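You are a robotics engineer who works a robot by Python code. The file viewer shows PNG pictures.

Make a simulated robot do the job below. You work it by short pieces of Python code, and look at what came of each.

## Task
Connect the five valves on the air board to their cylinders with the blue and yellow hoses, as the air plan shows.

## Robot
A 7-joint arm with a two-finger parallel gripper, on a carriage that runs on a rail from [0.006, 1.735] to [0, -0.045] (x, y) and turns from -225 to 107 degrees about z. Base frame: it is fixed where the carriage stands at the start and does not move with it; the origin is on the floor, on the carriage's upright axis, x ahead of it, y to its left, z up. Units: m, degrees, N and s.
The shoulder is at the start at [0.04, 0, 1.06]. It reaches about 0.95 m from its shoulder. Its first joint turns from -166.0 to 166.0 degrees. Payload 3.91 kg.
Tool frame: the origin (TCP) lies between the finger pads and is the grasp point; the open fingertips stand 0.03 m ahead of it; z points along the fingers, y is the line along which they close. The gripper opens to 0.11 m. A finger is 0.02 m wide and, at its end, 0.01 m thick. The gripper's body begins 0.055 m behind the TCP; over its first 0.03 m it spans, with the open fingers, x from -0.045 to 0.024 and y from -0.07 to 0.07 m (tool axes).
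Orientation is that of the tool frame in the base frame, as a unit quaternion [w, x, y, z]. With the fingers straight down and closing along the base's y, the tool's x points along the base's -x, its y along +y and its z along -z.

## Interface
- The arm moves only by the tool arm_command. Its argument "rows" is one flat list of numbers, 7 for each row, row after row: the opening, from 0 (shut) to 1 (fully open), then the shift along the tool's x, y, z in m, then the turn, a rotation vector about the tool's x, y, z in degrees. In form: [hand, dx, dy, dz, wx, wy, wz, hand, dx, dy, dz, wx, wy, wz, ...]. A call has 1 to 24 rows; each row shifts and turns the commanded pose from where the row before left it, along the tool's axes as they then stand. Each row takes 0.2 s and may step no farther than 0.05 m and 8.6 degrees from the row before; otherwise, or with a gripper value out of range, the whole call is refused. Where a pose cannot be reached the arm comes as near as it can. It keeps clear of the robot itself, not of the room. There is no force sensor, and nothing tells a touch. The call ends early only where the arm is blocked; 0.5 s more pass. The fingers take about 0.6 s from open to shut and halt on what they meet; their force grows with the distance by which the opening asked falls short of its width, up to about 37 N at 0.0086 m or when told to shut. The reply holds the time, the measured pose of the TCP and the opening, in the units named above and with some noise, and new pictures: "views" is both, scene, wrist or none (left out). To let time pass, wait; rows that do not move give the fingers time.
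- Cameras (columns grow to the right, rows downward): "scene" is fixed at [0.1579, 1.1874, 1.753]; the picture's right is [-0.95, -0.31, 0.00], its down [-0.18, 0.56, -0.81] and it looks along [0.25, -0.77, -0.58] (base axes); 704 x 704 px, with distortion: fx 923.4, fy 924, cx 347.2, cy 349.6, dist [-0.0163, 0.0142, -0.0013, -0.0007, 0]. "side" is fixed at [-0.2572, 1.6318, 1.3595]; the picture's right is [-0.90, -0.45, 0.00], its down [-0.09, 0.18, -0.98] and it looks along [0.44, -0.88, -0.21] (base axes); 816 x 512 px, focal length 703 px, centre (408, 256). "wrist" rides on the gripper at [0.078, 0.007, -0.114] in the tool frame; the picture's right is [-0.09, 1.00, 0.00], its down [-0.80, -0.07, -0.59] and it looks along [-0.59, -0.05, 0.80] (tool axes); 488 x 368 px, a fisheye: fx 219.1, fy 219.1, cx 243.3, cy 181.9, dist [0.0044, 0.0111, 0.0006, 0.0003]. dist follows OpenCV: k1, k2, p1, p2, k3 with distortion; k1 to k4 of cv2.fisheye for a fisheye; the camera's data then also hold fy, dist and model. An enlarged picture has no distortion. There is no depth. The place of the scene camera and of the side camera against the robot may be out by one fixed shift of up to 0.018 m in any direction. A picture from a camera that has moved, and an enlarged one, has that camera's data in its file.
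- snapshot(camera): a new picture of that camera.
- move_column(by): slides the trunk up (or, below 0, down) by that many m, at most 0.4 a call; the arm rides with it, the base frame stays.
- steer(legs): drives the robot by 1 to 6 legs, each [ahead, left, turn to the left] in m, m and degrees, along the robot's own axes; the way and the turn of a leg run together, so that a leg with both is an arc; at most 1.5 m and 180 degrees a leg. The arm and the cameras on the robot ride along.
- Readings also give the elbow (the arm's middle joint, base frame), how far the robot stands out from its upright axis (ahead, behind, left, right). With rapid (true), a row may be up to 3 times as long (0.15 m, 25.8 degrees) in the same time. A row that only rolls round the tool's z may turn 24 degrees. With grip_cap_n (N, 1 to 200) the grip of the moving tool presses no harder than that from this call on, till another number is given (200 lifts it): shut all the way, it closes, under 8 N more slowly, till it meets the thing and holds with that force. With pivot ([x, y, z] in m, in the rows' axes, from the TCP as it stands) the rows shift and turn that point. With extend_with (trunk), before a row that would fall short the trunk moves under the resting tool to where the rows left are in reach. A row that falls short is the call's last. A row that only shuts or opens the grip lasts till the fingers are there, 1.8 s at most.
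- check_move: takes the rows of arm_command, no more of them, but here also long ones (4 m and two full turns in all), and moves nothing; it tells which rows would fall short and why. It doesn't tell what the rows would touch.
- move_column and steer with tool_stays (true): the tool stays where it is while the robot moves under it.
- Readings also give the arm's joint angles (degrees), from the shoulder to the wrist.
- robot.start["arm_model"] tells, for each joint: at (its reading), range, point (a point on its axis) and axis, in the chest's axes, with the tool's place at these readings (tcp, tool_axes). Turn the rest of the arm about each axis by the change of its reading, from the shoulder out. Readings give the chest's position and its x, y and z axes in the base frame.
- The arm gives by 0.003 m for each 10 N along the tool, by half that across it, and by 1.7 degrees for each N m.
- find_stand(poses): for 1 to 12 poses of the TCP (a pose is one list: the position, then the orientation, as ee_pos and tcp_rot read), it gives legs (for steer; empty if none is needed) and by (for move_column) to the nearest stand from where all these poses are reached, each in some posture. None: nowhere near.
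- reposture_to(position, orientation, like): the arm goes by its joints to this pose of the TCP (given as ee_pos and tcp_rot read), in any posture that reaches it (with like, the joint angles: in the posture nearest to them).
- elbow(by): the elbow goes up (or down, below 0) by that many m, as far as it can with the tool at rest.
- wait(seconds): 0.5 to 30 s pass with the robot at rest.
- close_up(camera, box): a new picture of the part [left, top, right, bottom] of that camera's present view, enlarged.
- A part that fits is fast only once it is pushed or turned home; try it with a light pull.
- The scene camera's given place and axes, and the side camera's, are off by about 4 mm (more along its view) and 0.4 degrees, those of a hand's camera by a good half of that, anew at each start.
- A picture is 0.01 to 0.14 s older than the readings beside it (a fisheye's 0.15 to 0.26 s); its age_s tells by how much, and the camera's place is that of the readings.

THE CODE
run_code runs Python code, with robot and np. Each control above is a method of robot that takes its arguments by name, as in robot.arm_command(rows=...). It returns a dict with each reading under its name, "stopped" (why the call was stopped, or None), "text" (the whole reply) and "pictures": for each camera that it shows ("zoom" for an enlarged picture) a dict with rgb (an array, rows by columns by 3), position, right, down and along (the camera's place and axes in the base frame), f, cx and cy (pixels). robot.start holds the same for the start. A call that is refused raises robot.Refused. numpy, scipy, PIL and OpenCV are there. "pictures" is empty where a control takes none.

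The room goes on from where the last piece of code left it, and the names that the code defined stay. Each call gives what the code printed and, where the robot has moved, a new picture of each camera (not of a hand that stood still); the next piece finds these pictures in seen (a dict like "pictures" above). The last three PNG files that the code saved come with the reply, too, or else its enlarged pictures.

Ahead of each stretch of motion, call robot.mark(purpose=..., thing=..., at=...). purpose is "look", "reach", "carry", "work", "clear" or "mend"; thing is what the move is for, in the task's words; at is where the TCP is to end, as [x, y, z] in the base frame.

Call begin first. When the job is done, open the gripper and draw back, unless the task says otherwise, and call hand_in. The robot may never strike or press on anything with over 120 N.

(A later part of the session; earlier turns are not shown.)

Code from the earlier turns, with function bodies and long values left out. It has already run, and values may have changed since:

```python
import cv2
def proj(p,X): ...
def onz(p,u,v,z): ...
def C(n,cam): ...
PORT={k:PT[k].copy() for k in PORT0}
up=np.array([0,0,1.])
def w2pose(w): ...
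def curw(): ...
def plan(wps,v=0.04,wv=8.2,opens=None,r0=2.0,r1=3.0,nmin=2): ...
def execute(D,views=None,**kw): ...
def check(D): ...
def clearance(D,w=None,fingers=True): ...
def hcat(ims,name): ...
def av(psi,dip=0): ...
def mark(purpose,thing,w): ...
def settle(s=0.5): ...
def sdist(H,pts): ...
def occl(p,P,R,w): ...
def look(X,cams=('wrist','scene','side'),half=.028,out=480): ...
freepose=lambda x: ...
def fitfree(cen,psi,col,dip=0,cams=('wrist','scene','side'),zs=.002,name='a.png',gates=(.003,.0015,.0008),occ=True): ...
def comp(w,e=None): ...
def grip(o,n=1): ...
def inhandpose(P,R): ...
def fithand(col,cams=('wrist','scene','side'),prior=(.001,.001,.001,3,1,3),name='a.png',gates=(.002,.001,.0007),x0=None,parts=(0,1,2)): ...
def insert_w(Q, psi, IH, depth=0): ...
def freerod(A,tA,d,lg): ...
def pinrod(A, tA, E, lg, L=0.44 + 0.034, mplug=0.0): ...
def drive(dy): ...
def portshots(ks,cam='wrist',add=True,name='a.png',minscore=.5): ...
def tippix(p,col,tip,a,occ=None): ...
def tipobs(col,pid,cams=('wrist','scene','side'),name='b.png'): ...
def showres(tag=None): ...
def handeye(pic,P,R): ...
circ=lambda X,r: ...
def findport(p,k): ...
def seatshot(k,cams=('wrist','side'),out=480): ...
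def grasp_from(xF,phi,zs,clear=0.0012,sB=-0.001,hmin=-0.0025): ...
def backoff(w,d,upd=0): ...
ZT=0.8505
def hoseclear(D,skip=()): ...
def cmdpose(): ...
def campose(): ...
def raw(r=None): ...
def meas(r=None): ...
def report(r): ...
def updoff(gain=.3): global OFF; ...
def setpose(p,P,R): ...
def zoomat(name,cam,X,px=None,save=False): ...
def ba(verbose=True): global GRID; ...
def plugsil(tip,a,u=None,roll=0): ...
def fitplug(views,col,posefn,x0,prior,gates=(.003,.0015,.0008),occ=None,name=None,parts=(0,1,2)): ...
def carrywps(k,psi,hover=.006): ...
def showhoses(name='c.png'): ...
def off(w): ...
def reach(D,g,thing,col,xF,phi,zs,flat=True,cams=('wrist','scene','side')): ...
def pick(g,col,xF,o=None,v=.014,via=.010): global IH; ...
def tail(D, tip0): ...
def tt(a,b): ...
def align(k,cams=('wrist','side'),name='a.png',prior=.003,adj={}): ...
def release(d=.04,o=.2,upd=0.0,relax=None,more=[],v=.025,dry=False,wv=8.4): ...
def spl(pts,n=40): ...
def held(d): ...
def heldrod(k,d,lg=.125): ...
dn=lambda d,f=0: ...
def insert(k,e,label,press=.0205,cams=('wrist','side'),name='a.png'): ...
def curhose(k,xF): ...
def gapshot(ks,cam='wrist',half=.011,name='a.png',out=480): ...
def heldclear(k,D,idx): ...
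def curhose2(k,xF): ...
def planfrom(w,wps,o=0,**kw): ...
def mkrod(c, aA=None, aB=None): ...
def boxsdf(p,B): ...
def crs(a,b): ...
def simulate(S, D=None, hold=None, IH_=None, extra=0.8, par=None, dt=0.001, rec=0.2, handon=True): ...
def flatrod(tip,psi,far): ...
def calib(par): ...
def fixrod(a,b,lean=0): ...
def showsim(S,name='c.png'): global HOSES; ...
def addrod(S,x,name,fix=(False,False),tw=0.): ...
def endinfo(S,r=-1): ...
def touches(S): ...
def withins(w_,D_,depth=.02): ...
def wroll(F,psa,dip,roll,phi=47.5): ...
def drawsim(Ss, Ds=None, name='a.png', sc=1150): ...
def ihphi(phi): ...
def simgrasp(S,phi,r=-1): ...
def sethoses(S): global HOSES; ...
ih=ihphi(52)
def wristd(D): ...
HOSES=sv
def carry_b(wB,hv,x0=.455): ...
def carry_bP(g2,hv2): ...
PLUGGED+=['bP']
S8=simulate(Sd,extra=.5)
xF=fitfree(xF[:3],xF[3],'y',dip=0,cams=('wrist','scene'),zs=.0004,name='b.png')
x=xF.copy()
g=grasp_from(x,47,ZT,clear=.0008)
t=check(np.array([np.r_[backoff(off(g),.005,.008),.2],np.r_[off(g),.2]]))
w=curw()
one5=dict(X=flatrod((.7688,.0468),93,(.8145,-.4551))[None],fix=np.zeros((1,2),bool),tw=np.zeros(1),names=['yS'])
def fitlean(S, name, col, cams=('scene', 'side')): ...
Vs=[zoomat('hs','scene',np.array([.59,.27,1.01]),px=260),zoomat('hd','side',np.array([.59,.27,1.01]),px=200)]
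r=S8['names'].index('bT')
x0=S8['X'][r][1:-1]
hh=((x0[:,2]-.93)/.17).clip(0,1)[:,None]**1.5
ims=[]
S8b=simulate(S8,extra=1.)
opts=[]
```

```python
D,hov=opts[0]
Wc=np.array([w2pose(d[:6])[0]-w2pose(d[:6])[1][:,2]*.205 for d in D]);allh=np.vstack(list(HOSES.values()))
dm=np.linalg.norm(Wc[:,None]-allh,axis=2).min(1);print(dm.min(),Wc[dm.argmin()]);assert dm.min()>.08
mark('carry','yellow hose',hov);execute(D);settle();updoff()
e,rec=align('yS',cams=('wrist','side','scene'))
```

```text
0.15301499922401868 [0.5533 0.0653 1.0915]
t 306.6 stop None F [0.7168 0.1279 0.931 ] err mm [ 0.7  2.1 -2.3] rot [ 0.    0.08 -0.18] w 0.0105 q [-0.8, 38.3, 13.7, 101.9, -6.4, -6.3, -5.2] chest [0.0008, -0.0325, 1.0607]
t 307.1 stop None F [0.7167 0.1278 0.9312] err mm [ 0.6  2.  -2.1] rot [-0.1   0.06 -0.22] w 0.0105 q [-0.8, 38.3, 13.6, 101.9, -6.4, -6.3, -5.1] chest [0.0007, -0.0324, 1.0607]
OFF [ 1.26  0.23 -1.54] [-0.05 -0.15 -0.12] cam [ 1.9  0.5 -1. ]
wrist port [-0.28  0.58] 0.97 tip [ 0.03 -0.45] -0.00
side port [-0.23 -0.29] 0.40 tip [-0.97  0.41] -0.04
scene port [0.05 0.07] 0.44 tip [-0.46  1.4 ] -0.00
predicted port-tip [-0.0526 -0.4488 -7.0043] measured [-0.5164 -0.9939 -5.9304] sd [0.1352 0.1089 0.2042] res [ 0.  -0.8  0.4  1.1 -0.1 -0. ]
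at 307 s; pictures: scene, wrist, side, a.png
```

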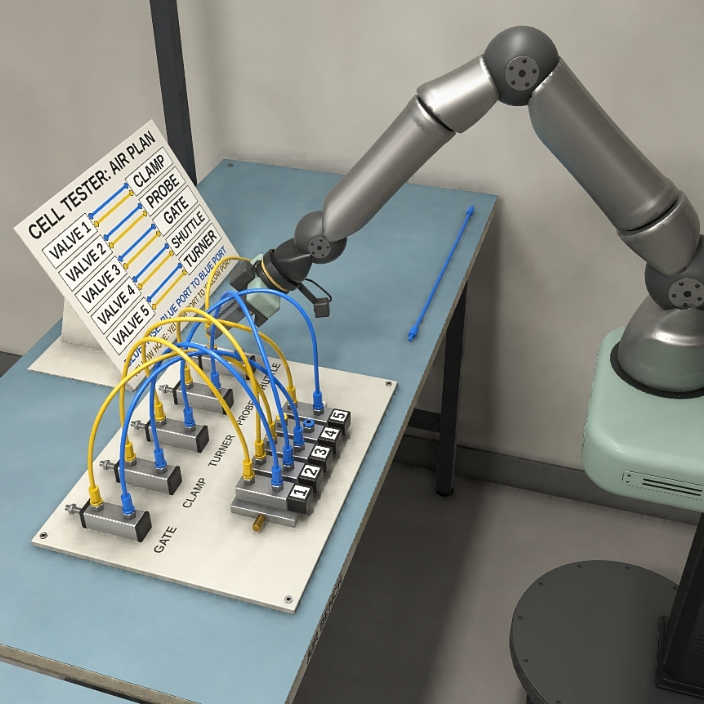

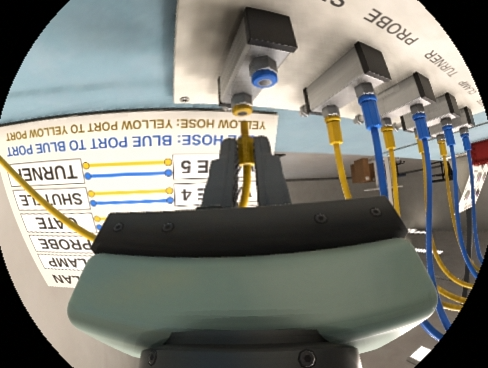

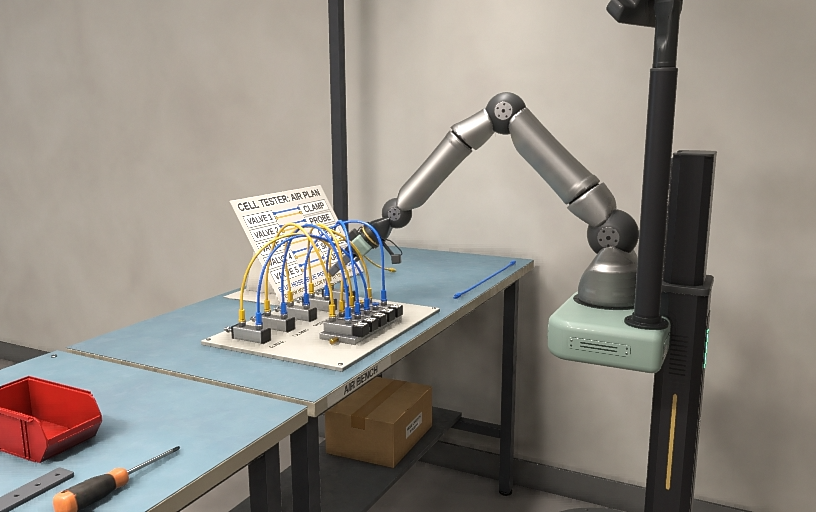

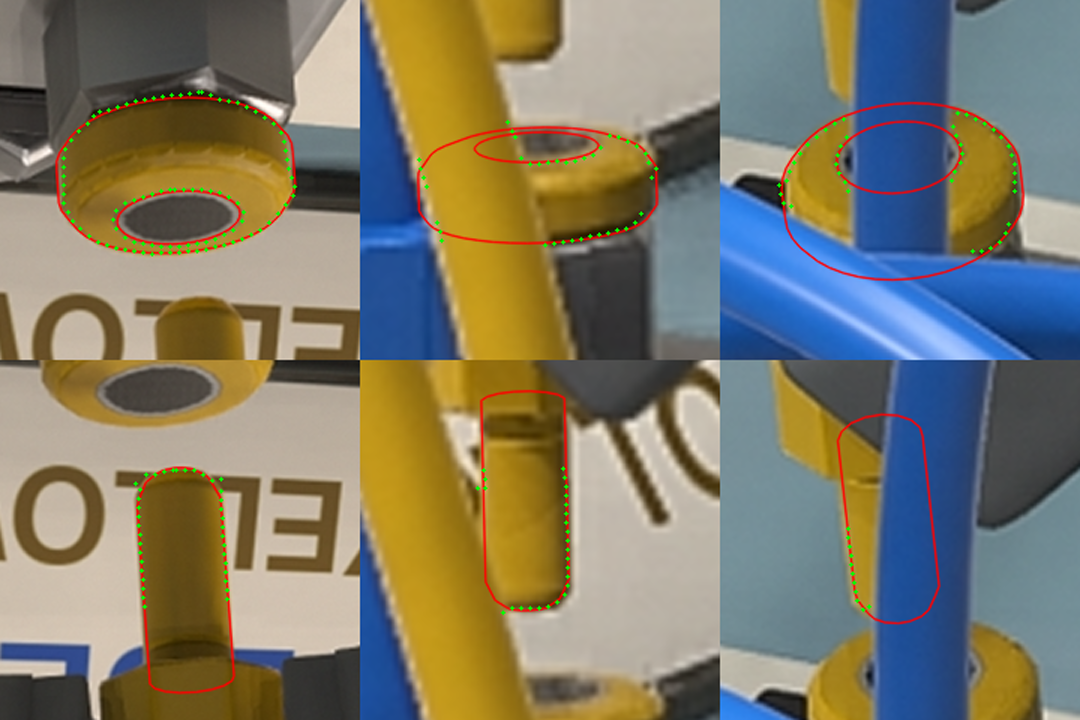

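```python
e[0]=-.00065;e[1]=-.001
w0=insert('yS',e,'yellow hose into shuttle',press=.021)
gapshot(['yS','yP'],name='c.png')
```

```text
t 308.2 stop None F [0.7173 0.1269 0.9223] err mm [1.9 2.1 2. ] rot [ 0.07 -0.32 -0.17] w 0.0105 q [-0.8, 39.4, 13.5, 102.3, -6.5, -8.0, -5.3] chest [0.0004, -0.0325, 1.0608]
t 309.8 stop None F [0.7165 0.1263 0.9118] err mm [ 1.4  1.6 -4.4] rot [-0.05  0.07 -0.33] w 0.0105 q [-1.0, 40.2, 13.2, 102.3, -6.5, -8.6, -5.4] chest [0.001, -0.0326, 1.0607]
t 310.4 stop None F [0.7165 0.1264 0.9118] err mm [ 1.4  1.7 -4.4] rot [ 0.    0.08 -0.18] w 0.0105 q [-1.1, 40.2, 13.2, 102.2, -6.5, -8.6, -5.4] chest [0.0009, -0.0326, 1.061]
pull deflection mm -2.8
yS collar bottom, collar rim, shoulder 1.3, shoulder 2.8, plug top [[226.0, 46.0], [230.0, 102.0], [236.0, 184.0], [238.0, 217.0], [268.0, 629.0]]
yP collar bottom, collar rim, shoulder 1.3, shoulder 2.8, plug top [[219.0, 60.0], [225.0, 116.0], [234.0, 194.0], [238.0, 226.0], [287.0, 634.0]]
at 310 s; pictures: scene, wrist, side, a.png, c.png
```

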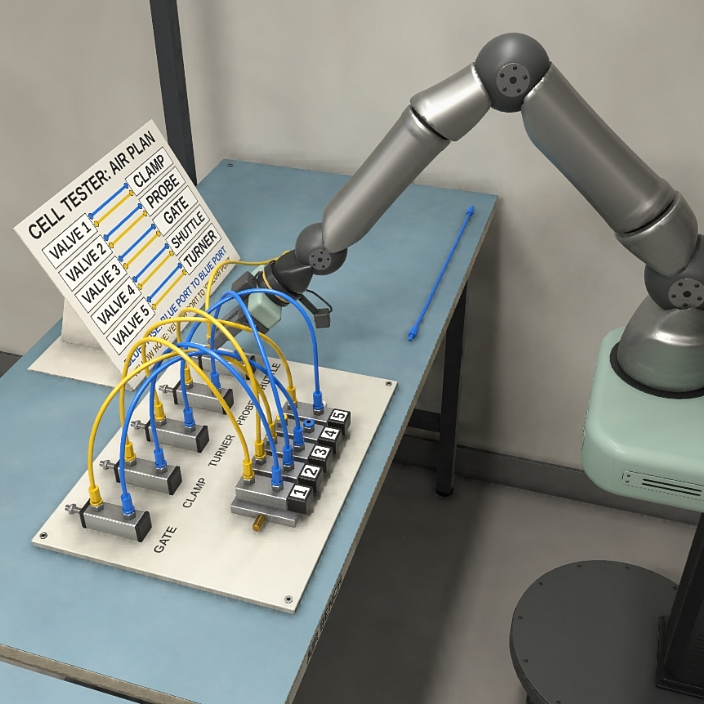

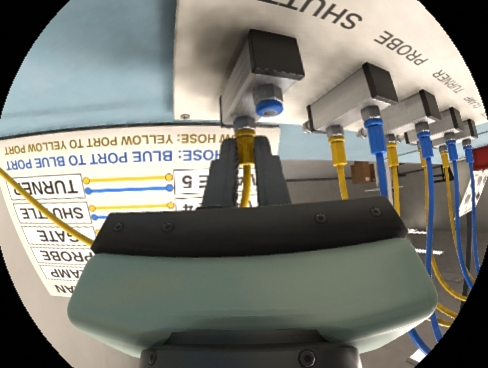

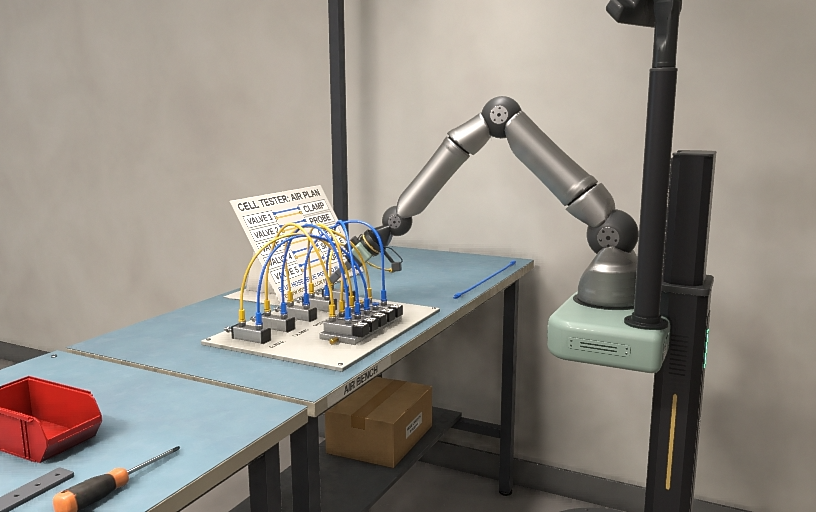

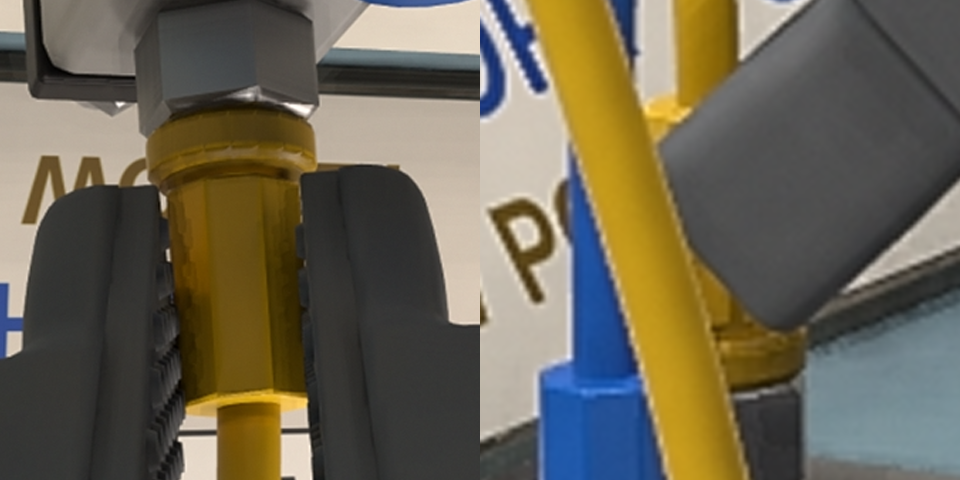

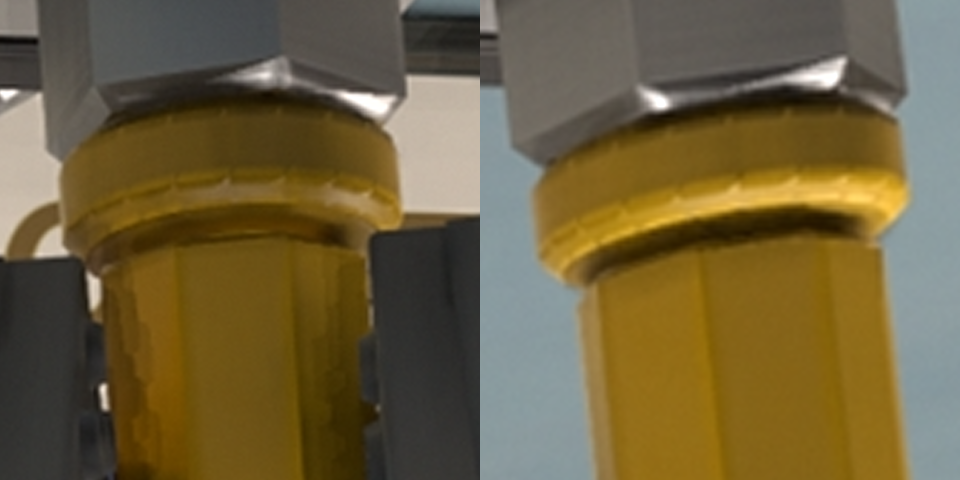

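```python
w=w0+np.r_[0,0,-.0138,0,0,0]
release(relax=w,d=.04); PLUGGED.append('yS')
V=look(np.array([.73,-.245,.858]),('scene','side'),half=.06);hcat([v['rgb'] for v in V],'a.png')
```

```text
t 312.1 stop None F [0.6883 0.1158 0.9389] err mm [ 0.6  1.3 -1.6] rot [-0.05  0.07 -0.33] w 0.0219 q [1.5, 34.4, 15.1, 108.3, -7.1, -8.7, -4.9] chest [0.0003, -0.0327, 1.0606]
at 312 s; pictures: scene, wrist, side, a.png
```

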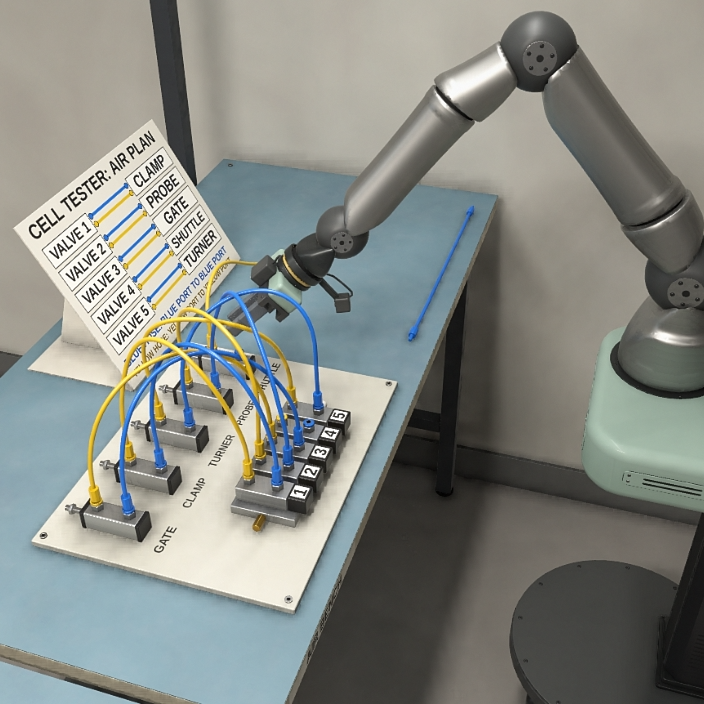

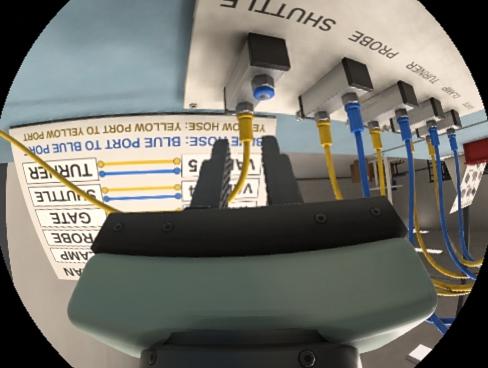

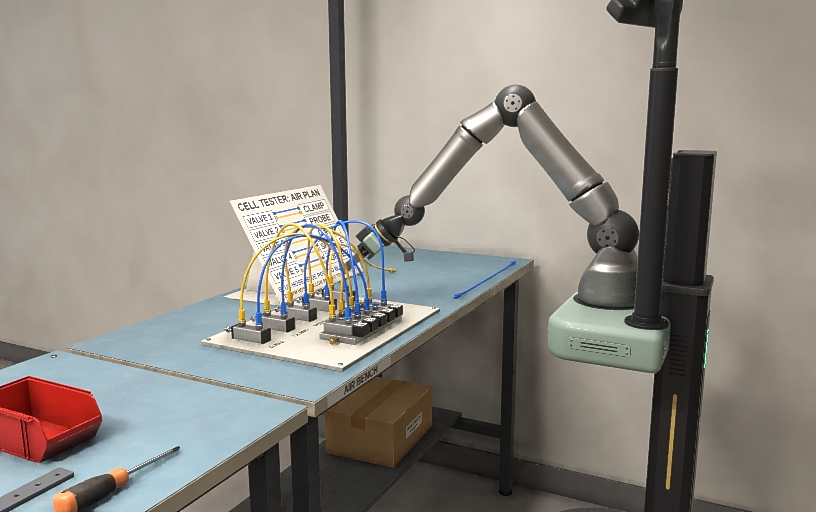

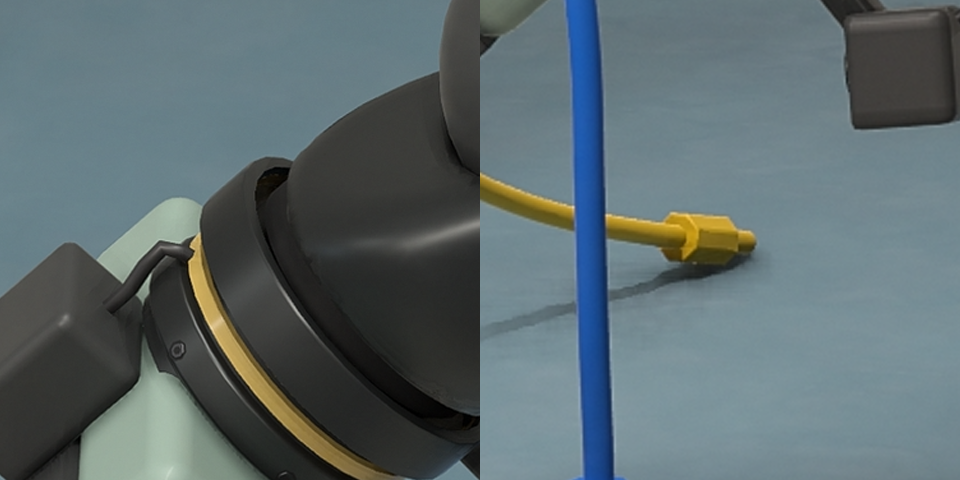

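```python
X=onz(V[1],222,239,.8578);print(X)
xF=fitfree(X,264,'y',dip=13,cams=('side',),zs=.0004,name='b.png',occ=False,gates=(.003,.0015,.0008))
HOSES['cur']=curhose2('yS',xF)
g=grasp_from(xF,52,ZT,hmin=-.0005); pre=backoff(g,.012,.024); print(g)
wps=[[.666,.065,.972,210,-42,0],[.666,-.045,.985,232,-12,0],[.708,-.178,.95,252,16,0],pre+np.r_[0,.005,.018,0,0,0],pre]
D=plan(wps,v=.04,wv=8.3); t=check(np.vstack([D,np.r_[g,.2]])); print(len(D),t,clearance(D),hoseclear(D),wristd(D).max())
hv2=insert_w(PORT['y4'],180,ih,-.007)
def carry_y4(g2,hv2): return [g2+np.r_[-.005,.012,.035,-1,-8,0],[.625,-.105,.99,232,-24,0],[.505,.045,1.045,198,-48,0],[.466,.185,1.045,183,-52,0],[.472,.257,1.005,179.8,-52.3,0],[.487,.2635,.976,*hv2[3:]]]
D2=planfrom(g,carry_y4(g,hv2),v=.037,wv=8.3); print(len(D2),check(np.vstack([D,np.r_[g,.2],D2,np.r_[hv2,0]])),hoseclear(D2,skip=('cur',)))
```

```text
[ 0.735  -0.2447  0.8578]
plug centre [ 0.7363 -0.2449  0.8578] psi,dip,roll [264.6457  13.3736   3.1956] sd [0.7969 1.4621 0.3762] [0.8578 0.3663 2.8627]
hA -0.5
[  0.7362  -0.246    0.8572 264.6457  24.6264   0.    ]
16 every row is in reach {'fingers': (36.3, 0), 'body': (66.5, 15), 'cam': (103.3, 0)} {'curf': (25, 15)} 0.7164232907039035
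23 every row is in reach {'bGf': (31, 22), 'bTf': (31, 22)}
at 312 s; pictures: scene, wrist, side, b.png
```

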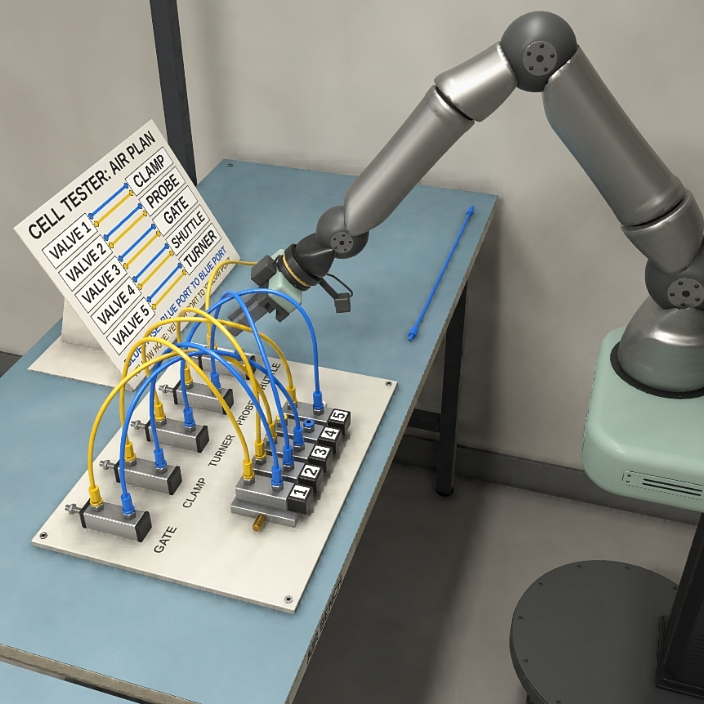

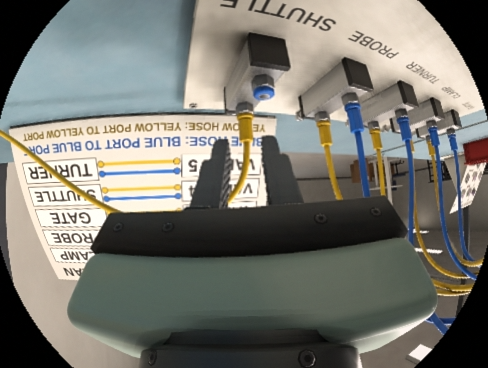

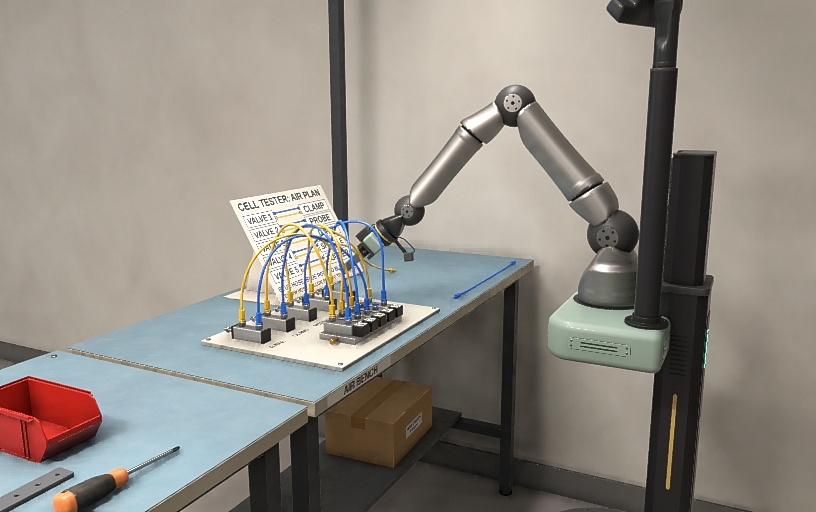

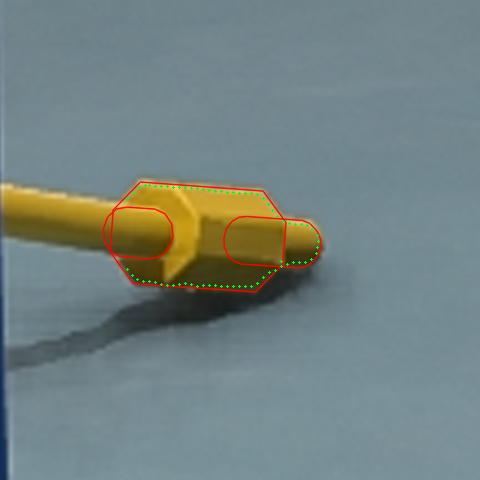

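```python
mark('reach','yellow hose free end',g);execute(D);settle();updoff()
xF=fitfree(xF[:3],xF[3],'y',dip=13,cams=('wrist','scene','side'),zs=.001,name='b.png',gates=(.005,.003,.0015,.0008))
g=grasp_from(xF,52,ZT,hmin=-.0005); print(g)
```

```text
t 315.7 stop None F [ 0.7363 -0.241   0.8912] err mm [-0.4 -0.  -0.9] rot [-0.07 -0.19 -0.08] w 0.0219 q [19.9, 68.7, 33.0, 43.0, -56.8, 79.2, -76.1] chest [0.0003, -0.0326, 1.0609]
t 316.2 stop None F [ 0.7362 -0.2412  0.8915] err mm [-0.5 -0.2 -0.6] rot [-0.07 -0.19 -0.08] w 0.0219 q [19.9, 68.6, 33.0, 43.1, -56.8, 79.1, -76.0] chest [0.0002, -0.0327, 1.0609]
OFF [ 0.96  0.14 -1.28] [-0.08 -0.16 -0.12] cam [ 1.5  0.1 -0.8]
plug centre [ 0.7362 -0.2451  0.8573] psi,dip,roll [264.8202  13.3205   2.207 ] sd [0.2039 0.2805 0.2518] [0.2638 0.2904 1.5594]
hA -0.5
[  0.7361  -0.2461   0.8567 264.8202  24.6795   0.    ]
at 316 s; pictures: scene, wrist, side, b.png
```

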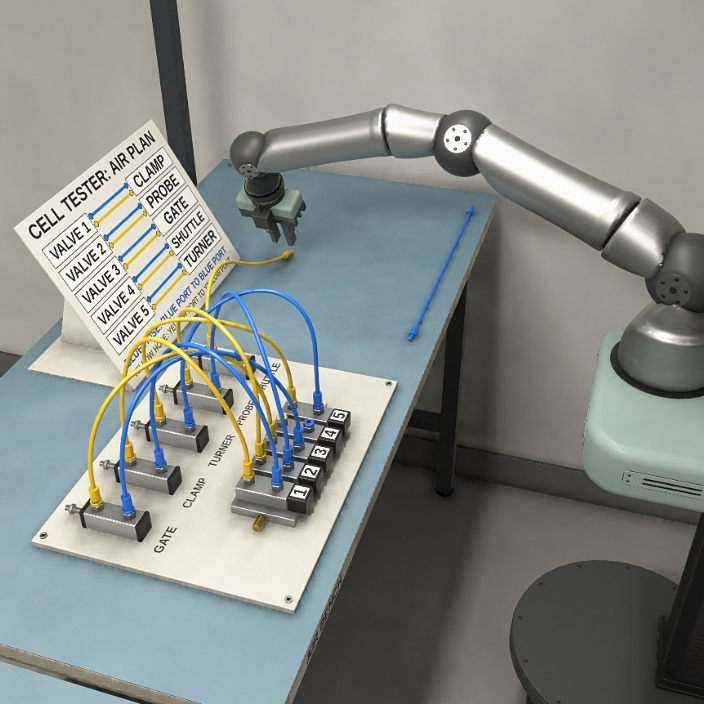

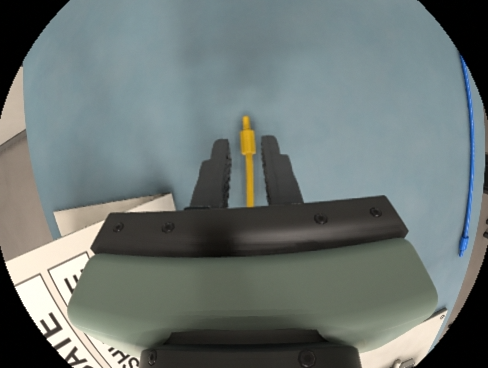

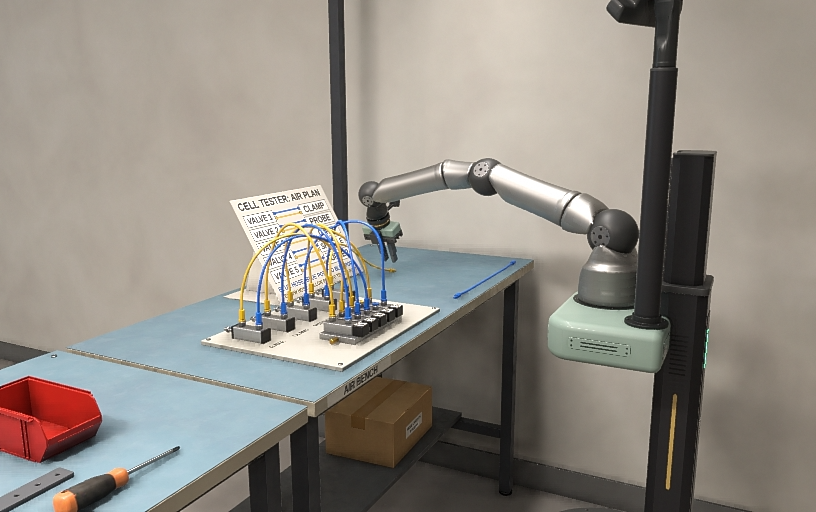

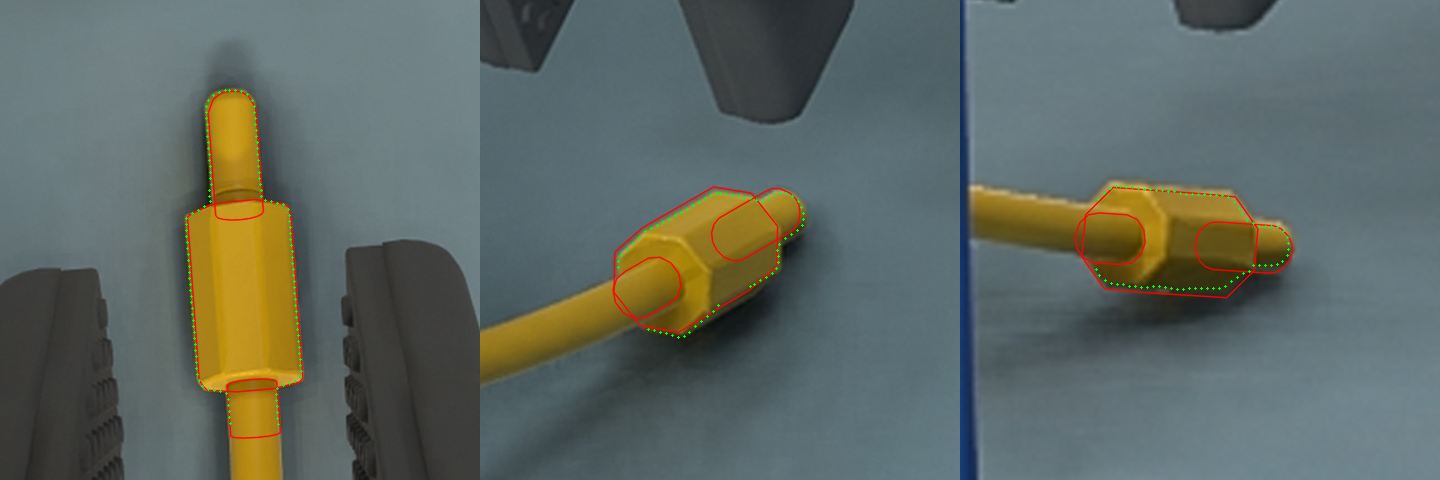

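```python
g[2]+=.0007; g[:3]-=av(g[3])*.0004; pick(g,'y',xF)
cur=HOSES.pop('cur'); w=curw(); hov=carrywps('y4',180,.007)
D=plan(carry_y4(w,hov),v=.037,wv=8.3)
Din=planfrom(D[-1,:6],[hov+np.r_[-.028,0,.019,0,0,0],hov+np.r_[-.004,0,.009,0,0,0],hov],v=.018,r0=1.5,r1=2.5)
print(len(D),check(np.vstack([D,Din,np.r_[hov-[0,0,.028,0,0,0],0]])),clearance(np.vstack([D[3:],Din])),hoseclear(np.vstack([D,Din])))
Se=addrod(S8,mkrod(cur,-up,av(xF[3],xF[4])),'yS',(True,False),np.radians(-85))
DD=withins(w,np.vstack([D,[D[-1]]*3,Din]))
Sf=simulate(Se,DD,(8,1),extra=.5);print(touches(Sf))
js=[15,len(D)+2,len(DD)-1]
drawsim([(Sf['traj'][j-1],Sf['names']) for j in js],[DD[j] for j in js],name='c.png')
```

```text
t 318.0 stop None F [ 0.7351 -0.2454  0.859 ] err mm [-0.1  0.4  0.3] rot [-0.11 -0.13 -0.35] w 0.0107 q [20.3, 70.6, 31.9, 44.3, -57.1, 76.1, -74.7] chest [0.0002, -0.0327, 1.0609]
t 318.5 stop None F [ 0.7351 -0.2454  0.8591] err mm [-0.1  0.4  0.4] rot [-0.11 -0.13 -0.35] w 0.0107 q [20.3, 70.6, 31.9, 44.3, -57.1, 76.1, -74.7] chest [0.0002, -0.0327, 1.0609]
OFF [ 0.79  0.14 -1.19] [-0.09 -0.15 -0.17] cam [ 0.4 -0.3 -2.6]
expected [-0.6867 -0.1383 29.9239] [51.9271  0.      0.    ]
in hand [-0.6512 -0.1856 29.7391] [52.4201 -0.112   0.0108] sd [0.267  0.0877 0.5146] [0.8825 0.2413 1.9982] tip [ 0.7341 -0.2684  0.8521] axis [-0.0884 -0.971  -0.222 ]
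23 every row is in reach {'fingers': (17.6, 26), 'body': (56.6, 26), 'cam': (94.3, 26)} {'bGf': (15, 28), 'bGb': (30, 29), 'yGf': (21, 29), 'yTf': (17, 29), 'bTf': (17, 29), 'bTb': (11, 29), 'bPb': (23, 29)}
{}
at 319 s; pictures: scene, wrist, side, a.png, c.png
```

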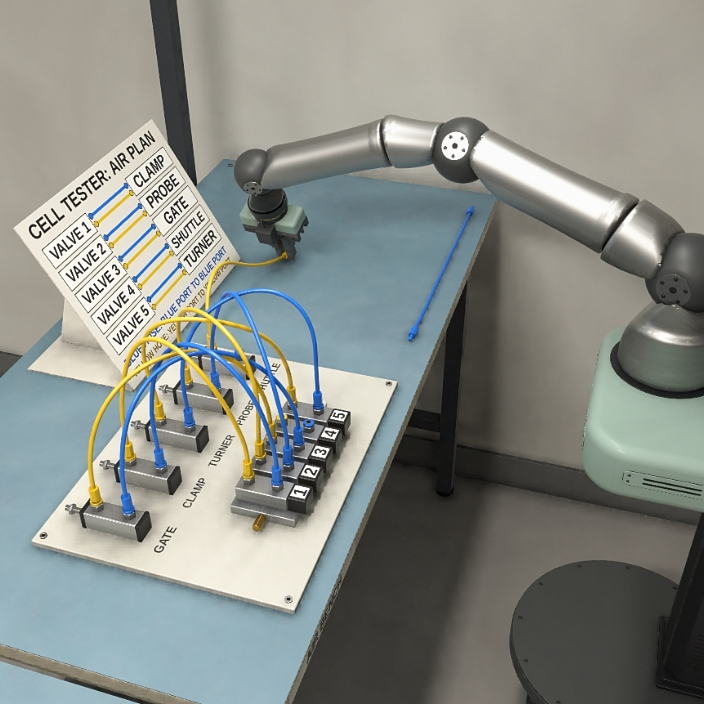

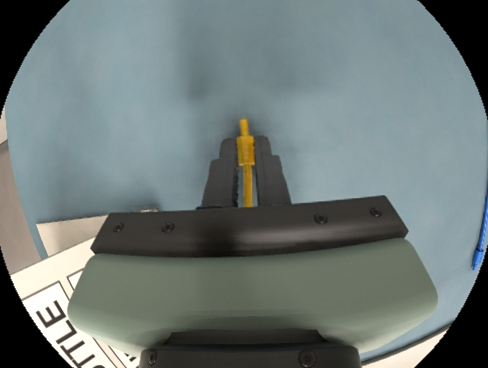

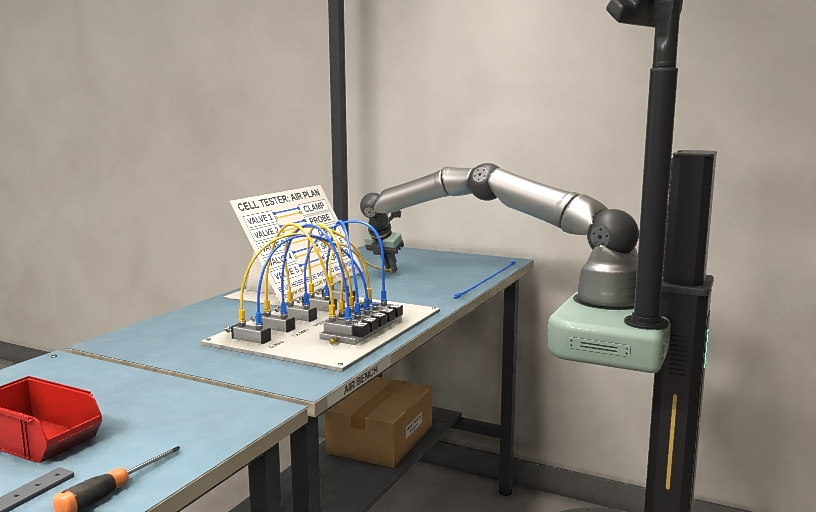

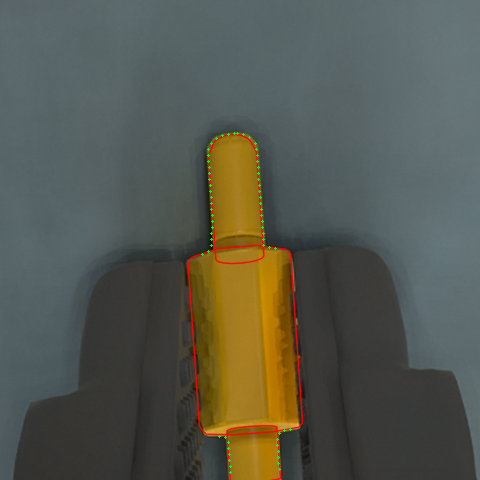

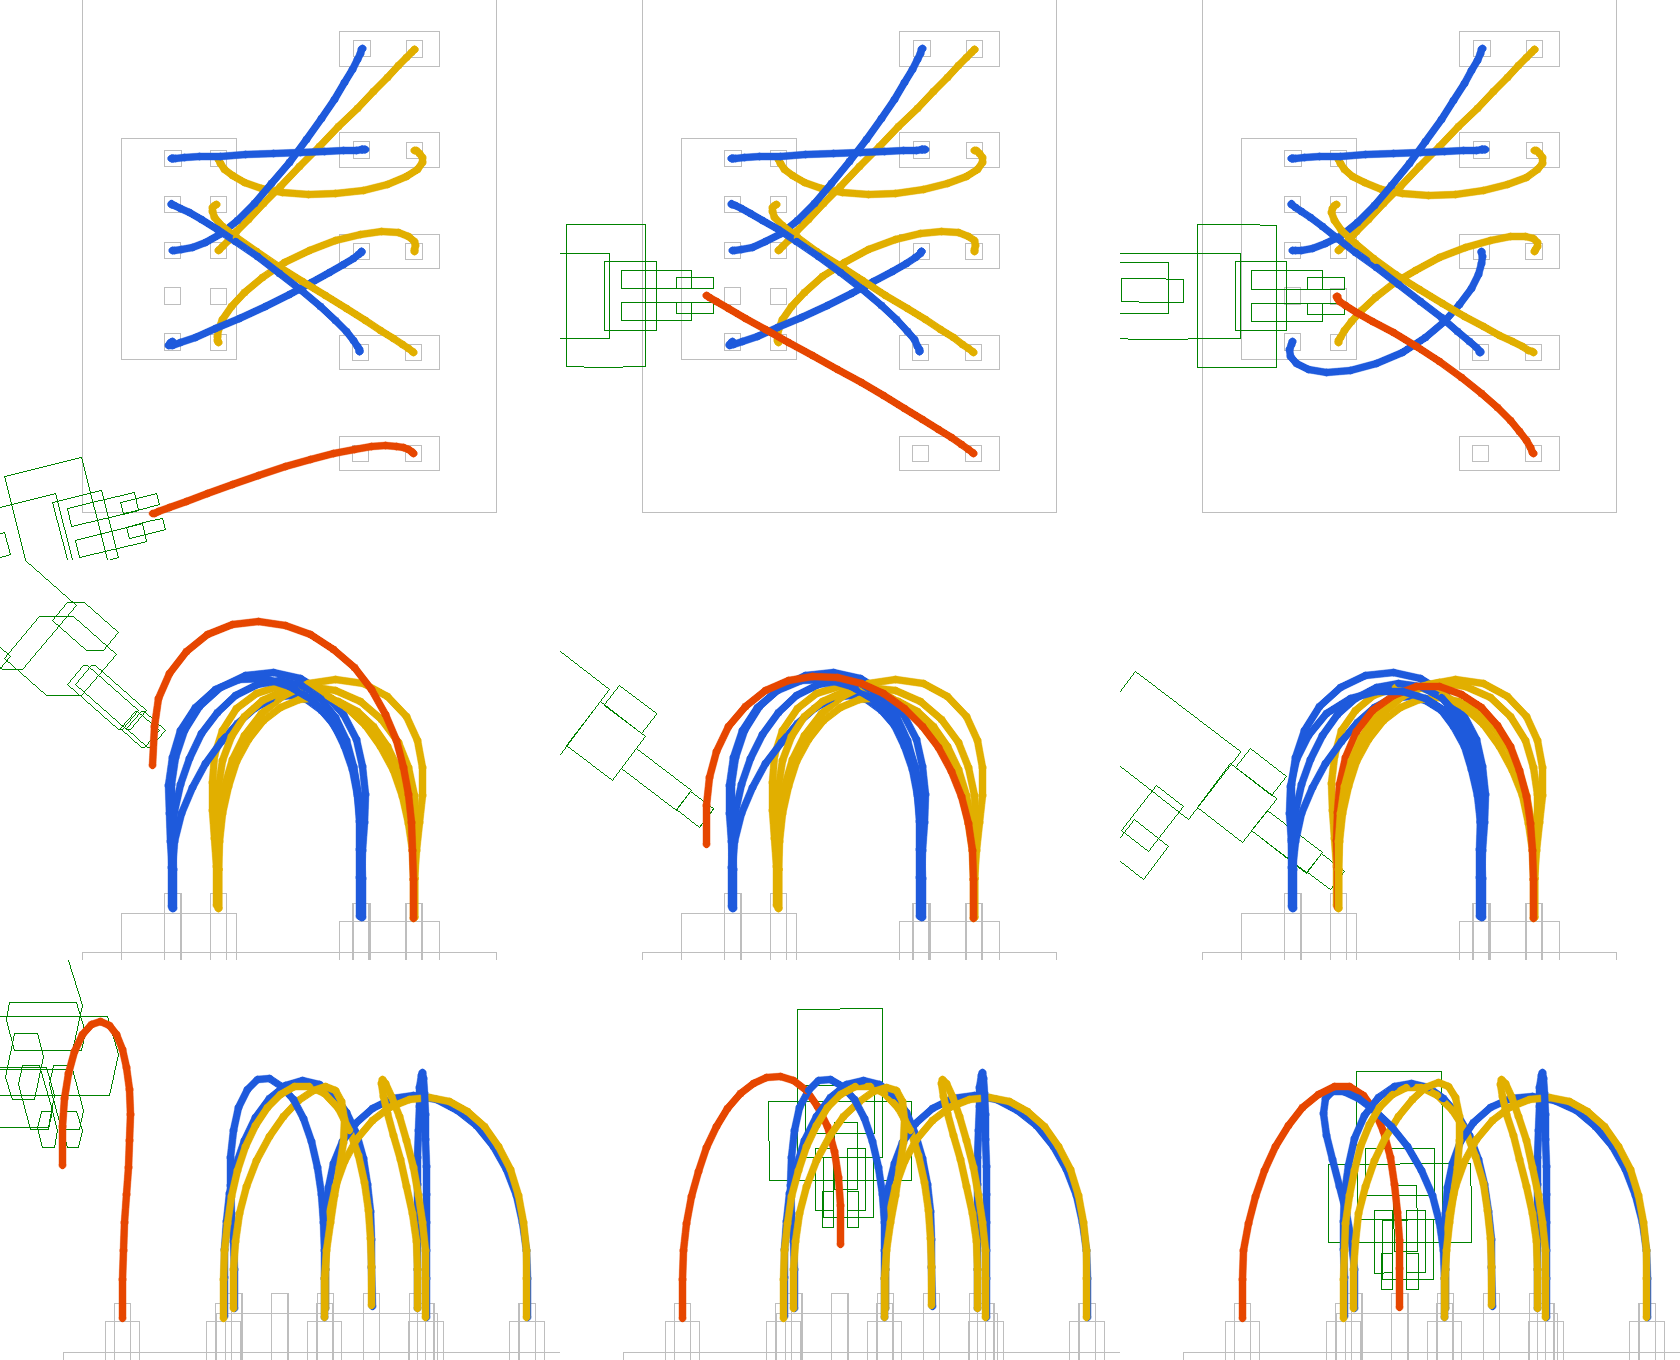

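```python
mark('carry','yellow hose free end',hov);execute(D); Dprev=np.vstack([np.r_[w,0],D])
Sx=simulate(Se,Dprev,(8,1),extra=.6);sv=HOSES;showsim(Sx);HOSES=sv
```

```text
t 323.7 stop None F [0.4875 0.2654 0.9715] err mm [ 0.5  1.9 -4.5] rot [-0.11 -0.2   0.26] w 0.0106 q [86.9, -31.5, 127.7, 126.8, 78.9, -15.4, -30.4] chest [0.0002, -0.0328, 1.0602]
at 324 s; pictures: scene, wrist, side, c.png
```

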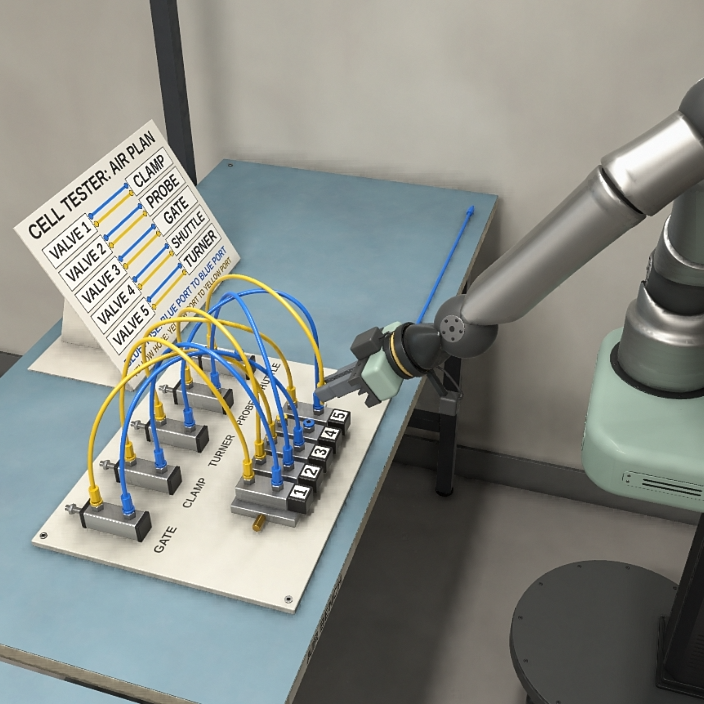

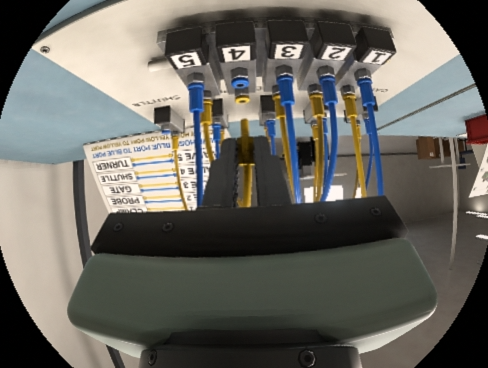

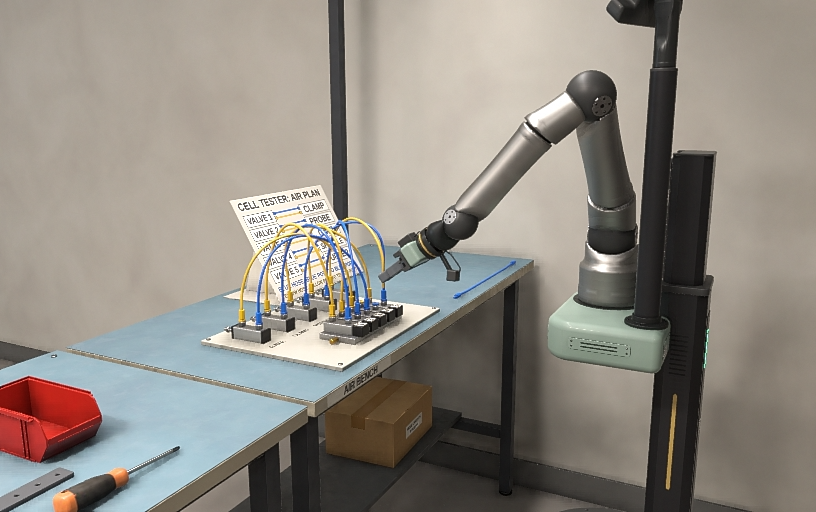

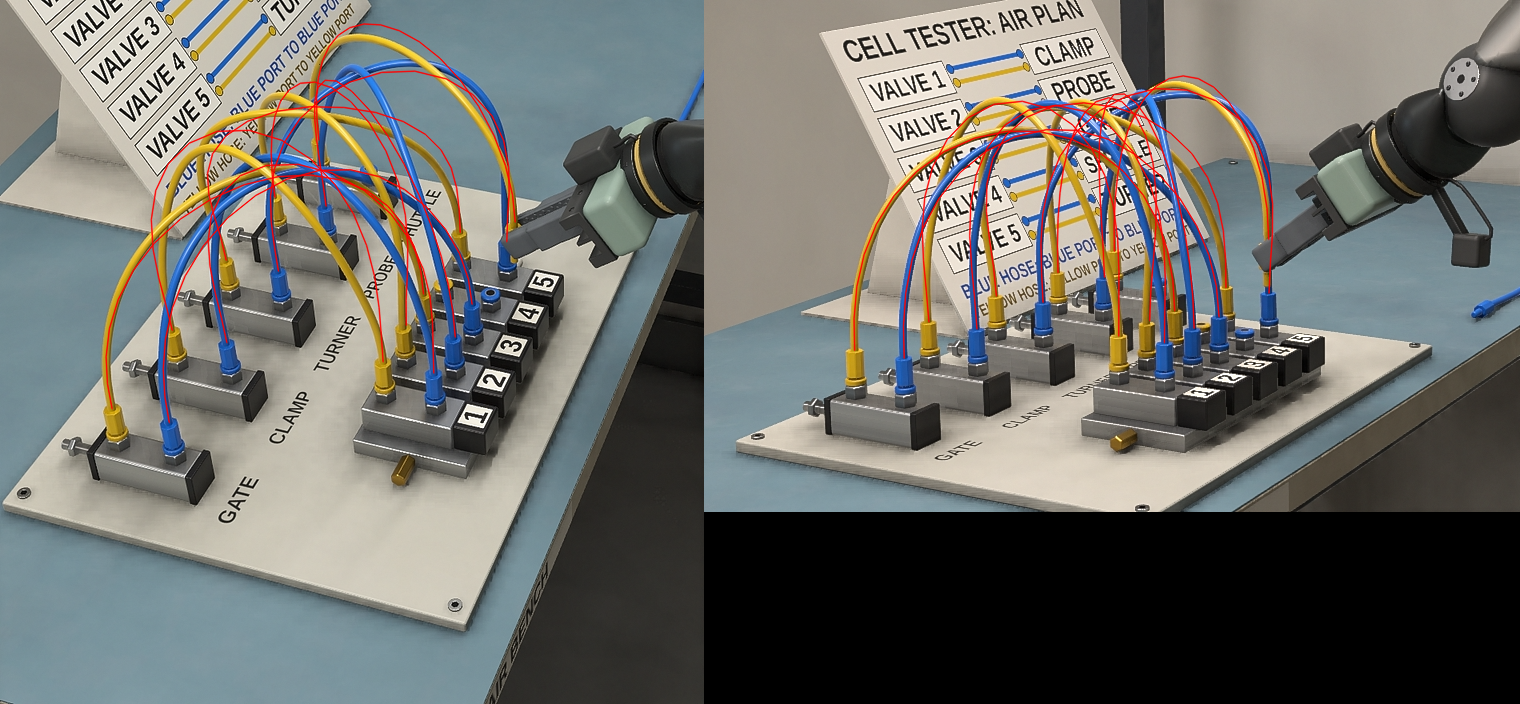

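```python
hov=carrywps('y4',180,.009)
D=plan([hov+np.r_[-.028,0,.018,0,0,0],hov+np.r_[-.004,0,.008,0,0,0],hov],v=.018,r0=1.5,r1=2.5); t=check(np.vstack([D,np.r_[hov-[0,0,.03,0,0,0],0]])); print(len(D),t,clearance(D)); assert 'every row' in t
execute(D);settle();updoff(.4)
Dall=np.vstack([Dprev,D])
e,rec=align('y4',cams=('wrist','side','scene'))
```

```text
6 every row is in reach {'fingers': (18.0, 5), 'body': (58.1, 5), 'cam': (96.2, 5)}
t 325.1 stop None F [0.5489 0.2642 0.9422] err mm [ 0.6  1.3 -1.6] rot [-0.11 -0.2   0.26] w 0.0106 q [99.6, -38.8, 133.7, 119.3, 60.9, -12.5, -13.7] chest [0.0003, -0.0328, 1.0602]
t 325.6 stop None F [0.5485 0.2644 0.9423] err mm [ 0.2  1.5 -1.5] rot [-0.11 -0.2   0.26] w 0.0106 q [99.6, -38.7, 133.7, 119.4, 60.9, -12.5, -13.7] chest [0.0002, -0.0327, 1.0602]
OFF [ 0.7   0.65 -1.4 ] [-0.09 -0.18  0.  ] cam [ 1.3  1.4 -2. ]
wrist port [-0.61  0.81] 0.91 tip [0.42 0.03] -0.02
side port [-0.83 -0.43] 0.37 tip [-0.2   0.38] -0.23
scene port [-0.16 -0.12] 0.57 tip [0.78 6.13] -0.00
predicted port-tip [-0.049  -0.4387 -8.8626] measured [ 1.1464 -1.5294 -8.5059] sd [0.1554 0.1166 0.2011] res [ 0.1  0.1 -0.8 -0.2  0.7 -0.8]
at 326 s; pictures: scene, wrist, side, a.png
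```

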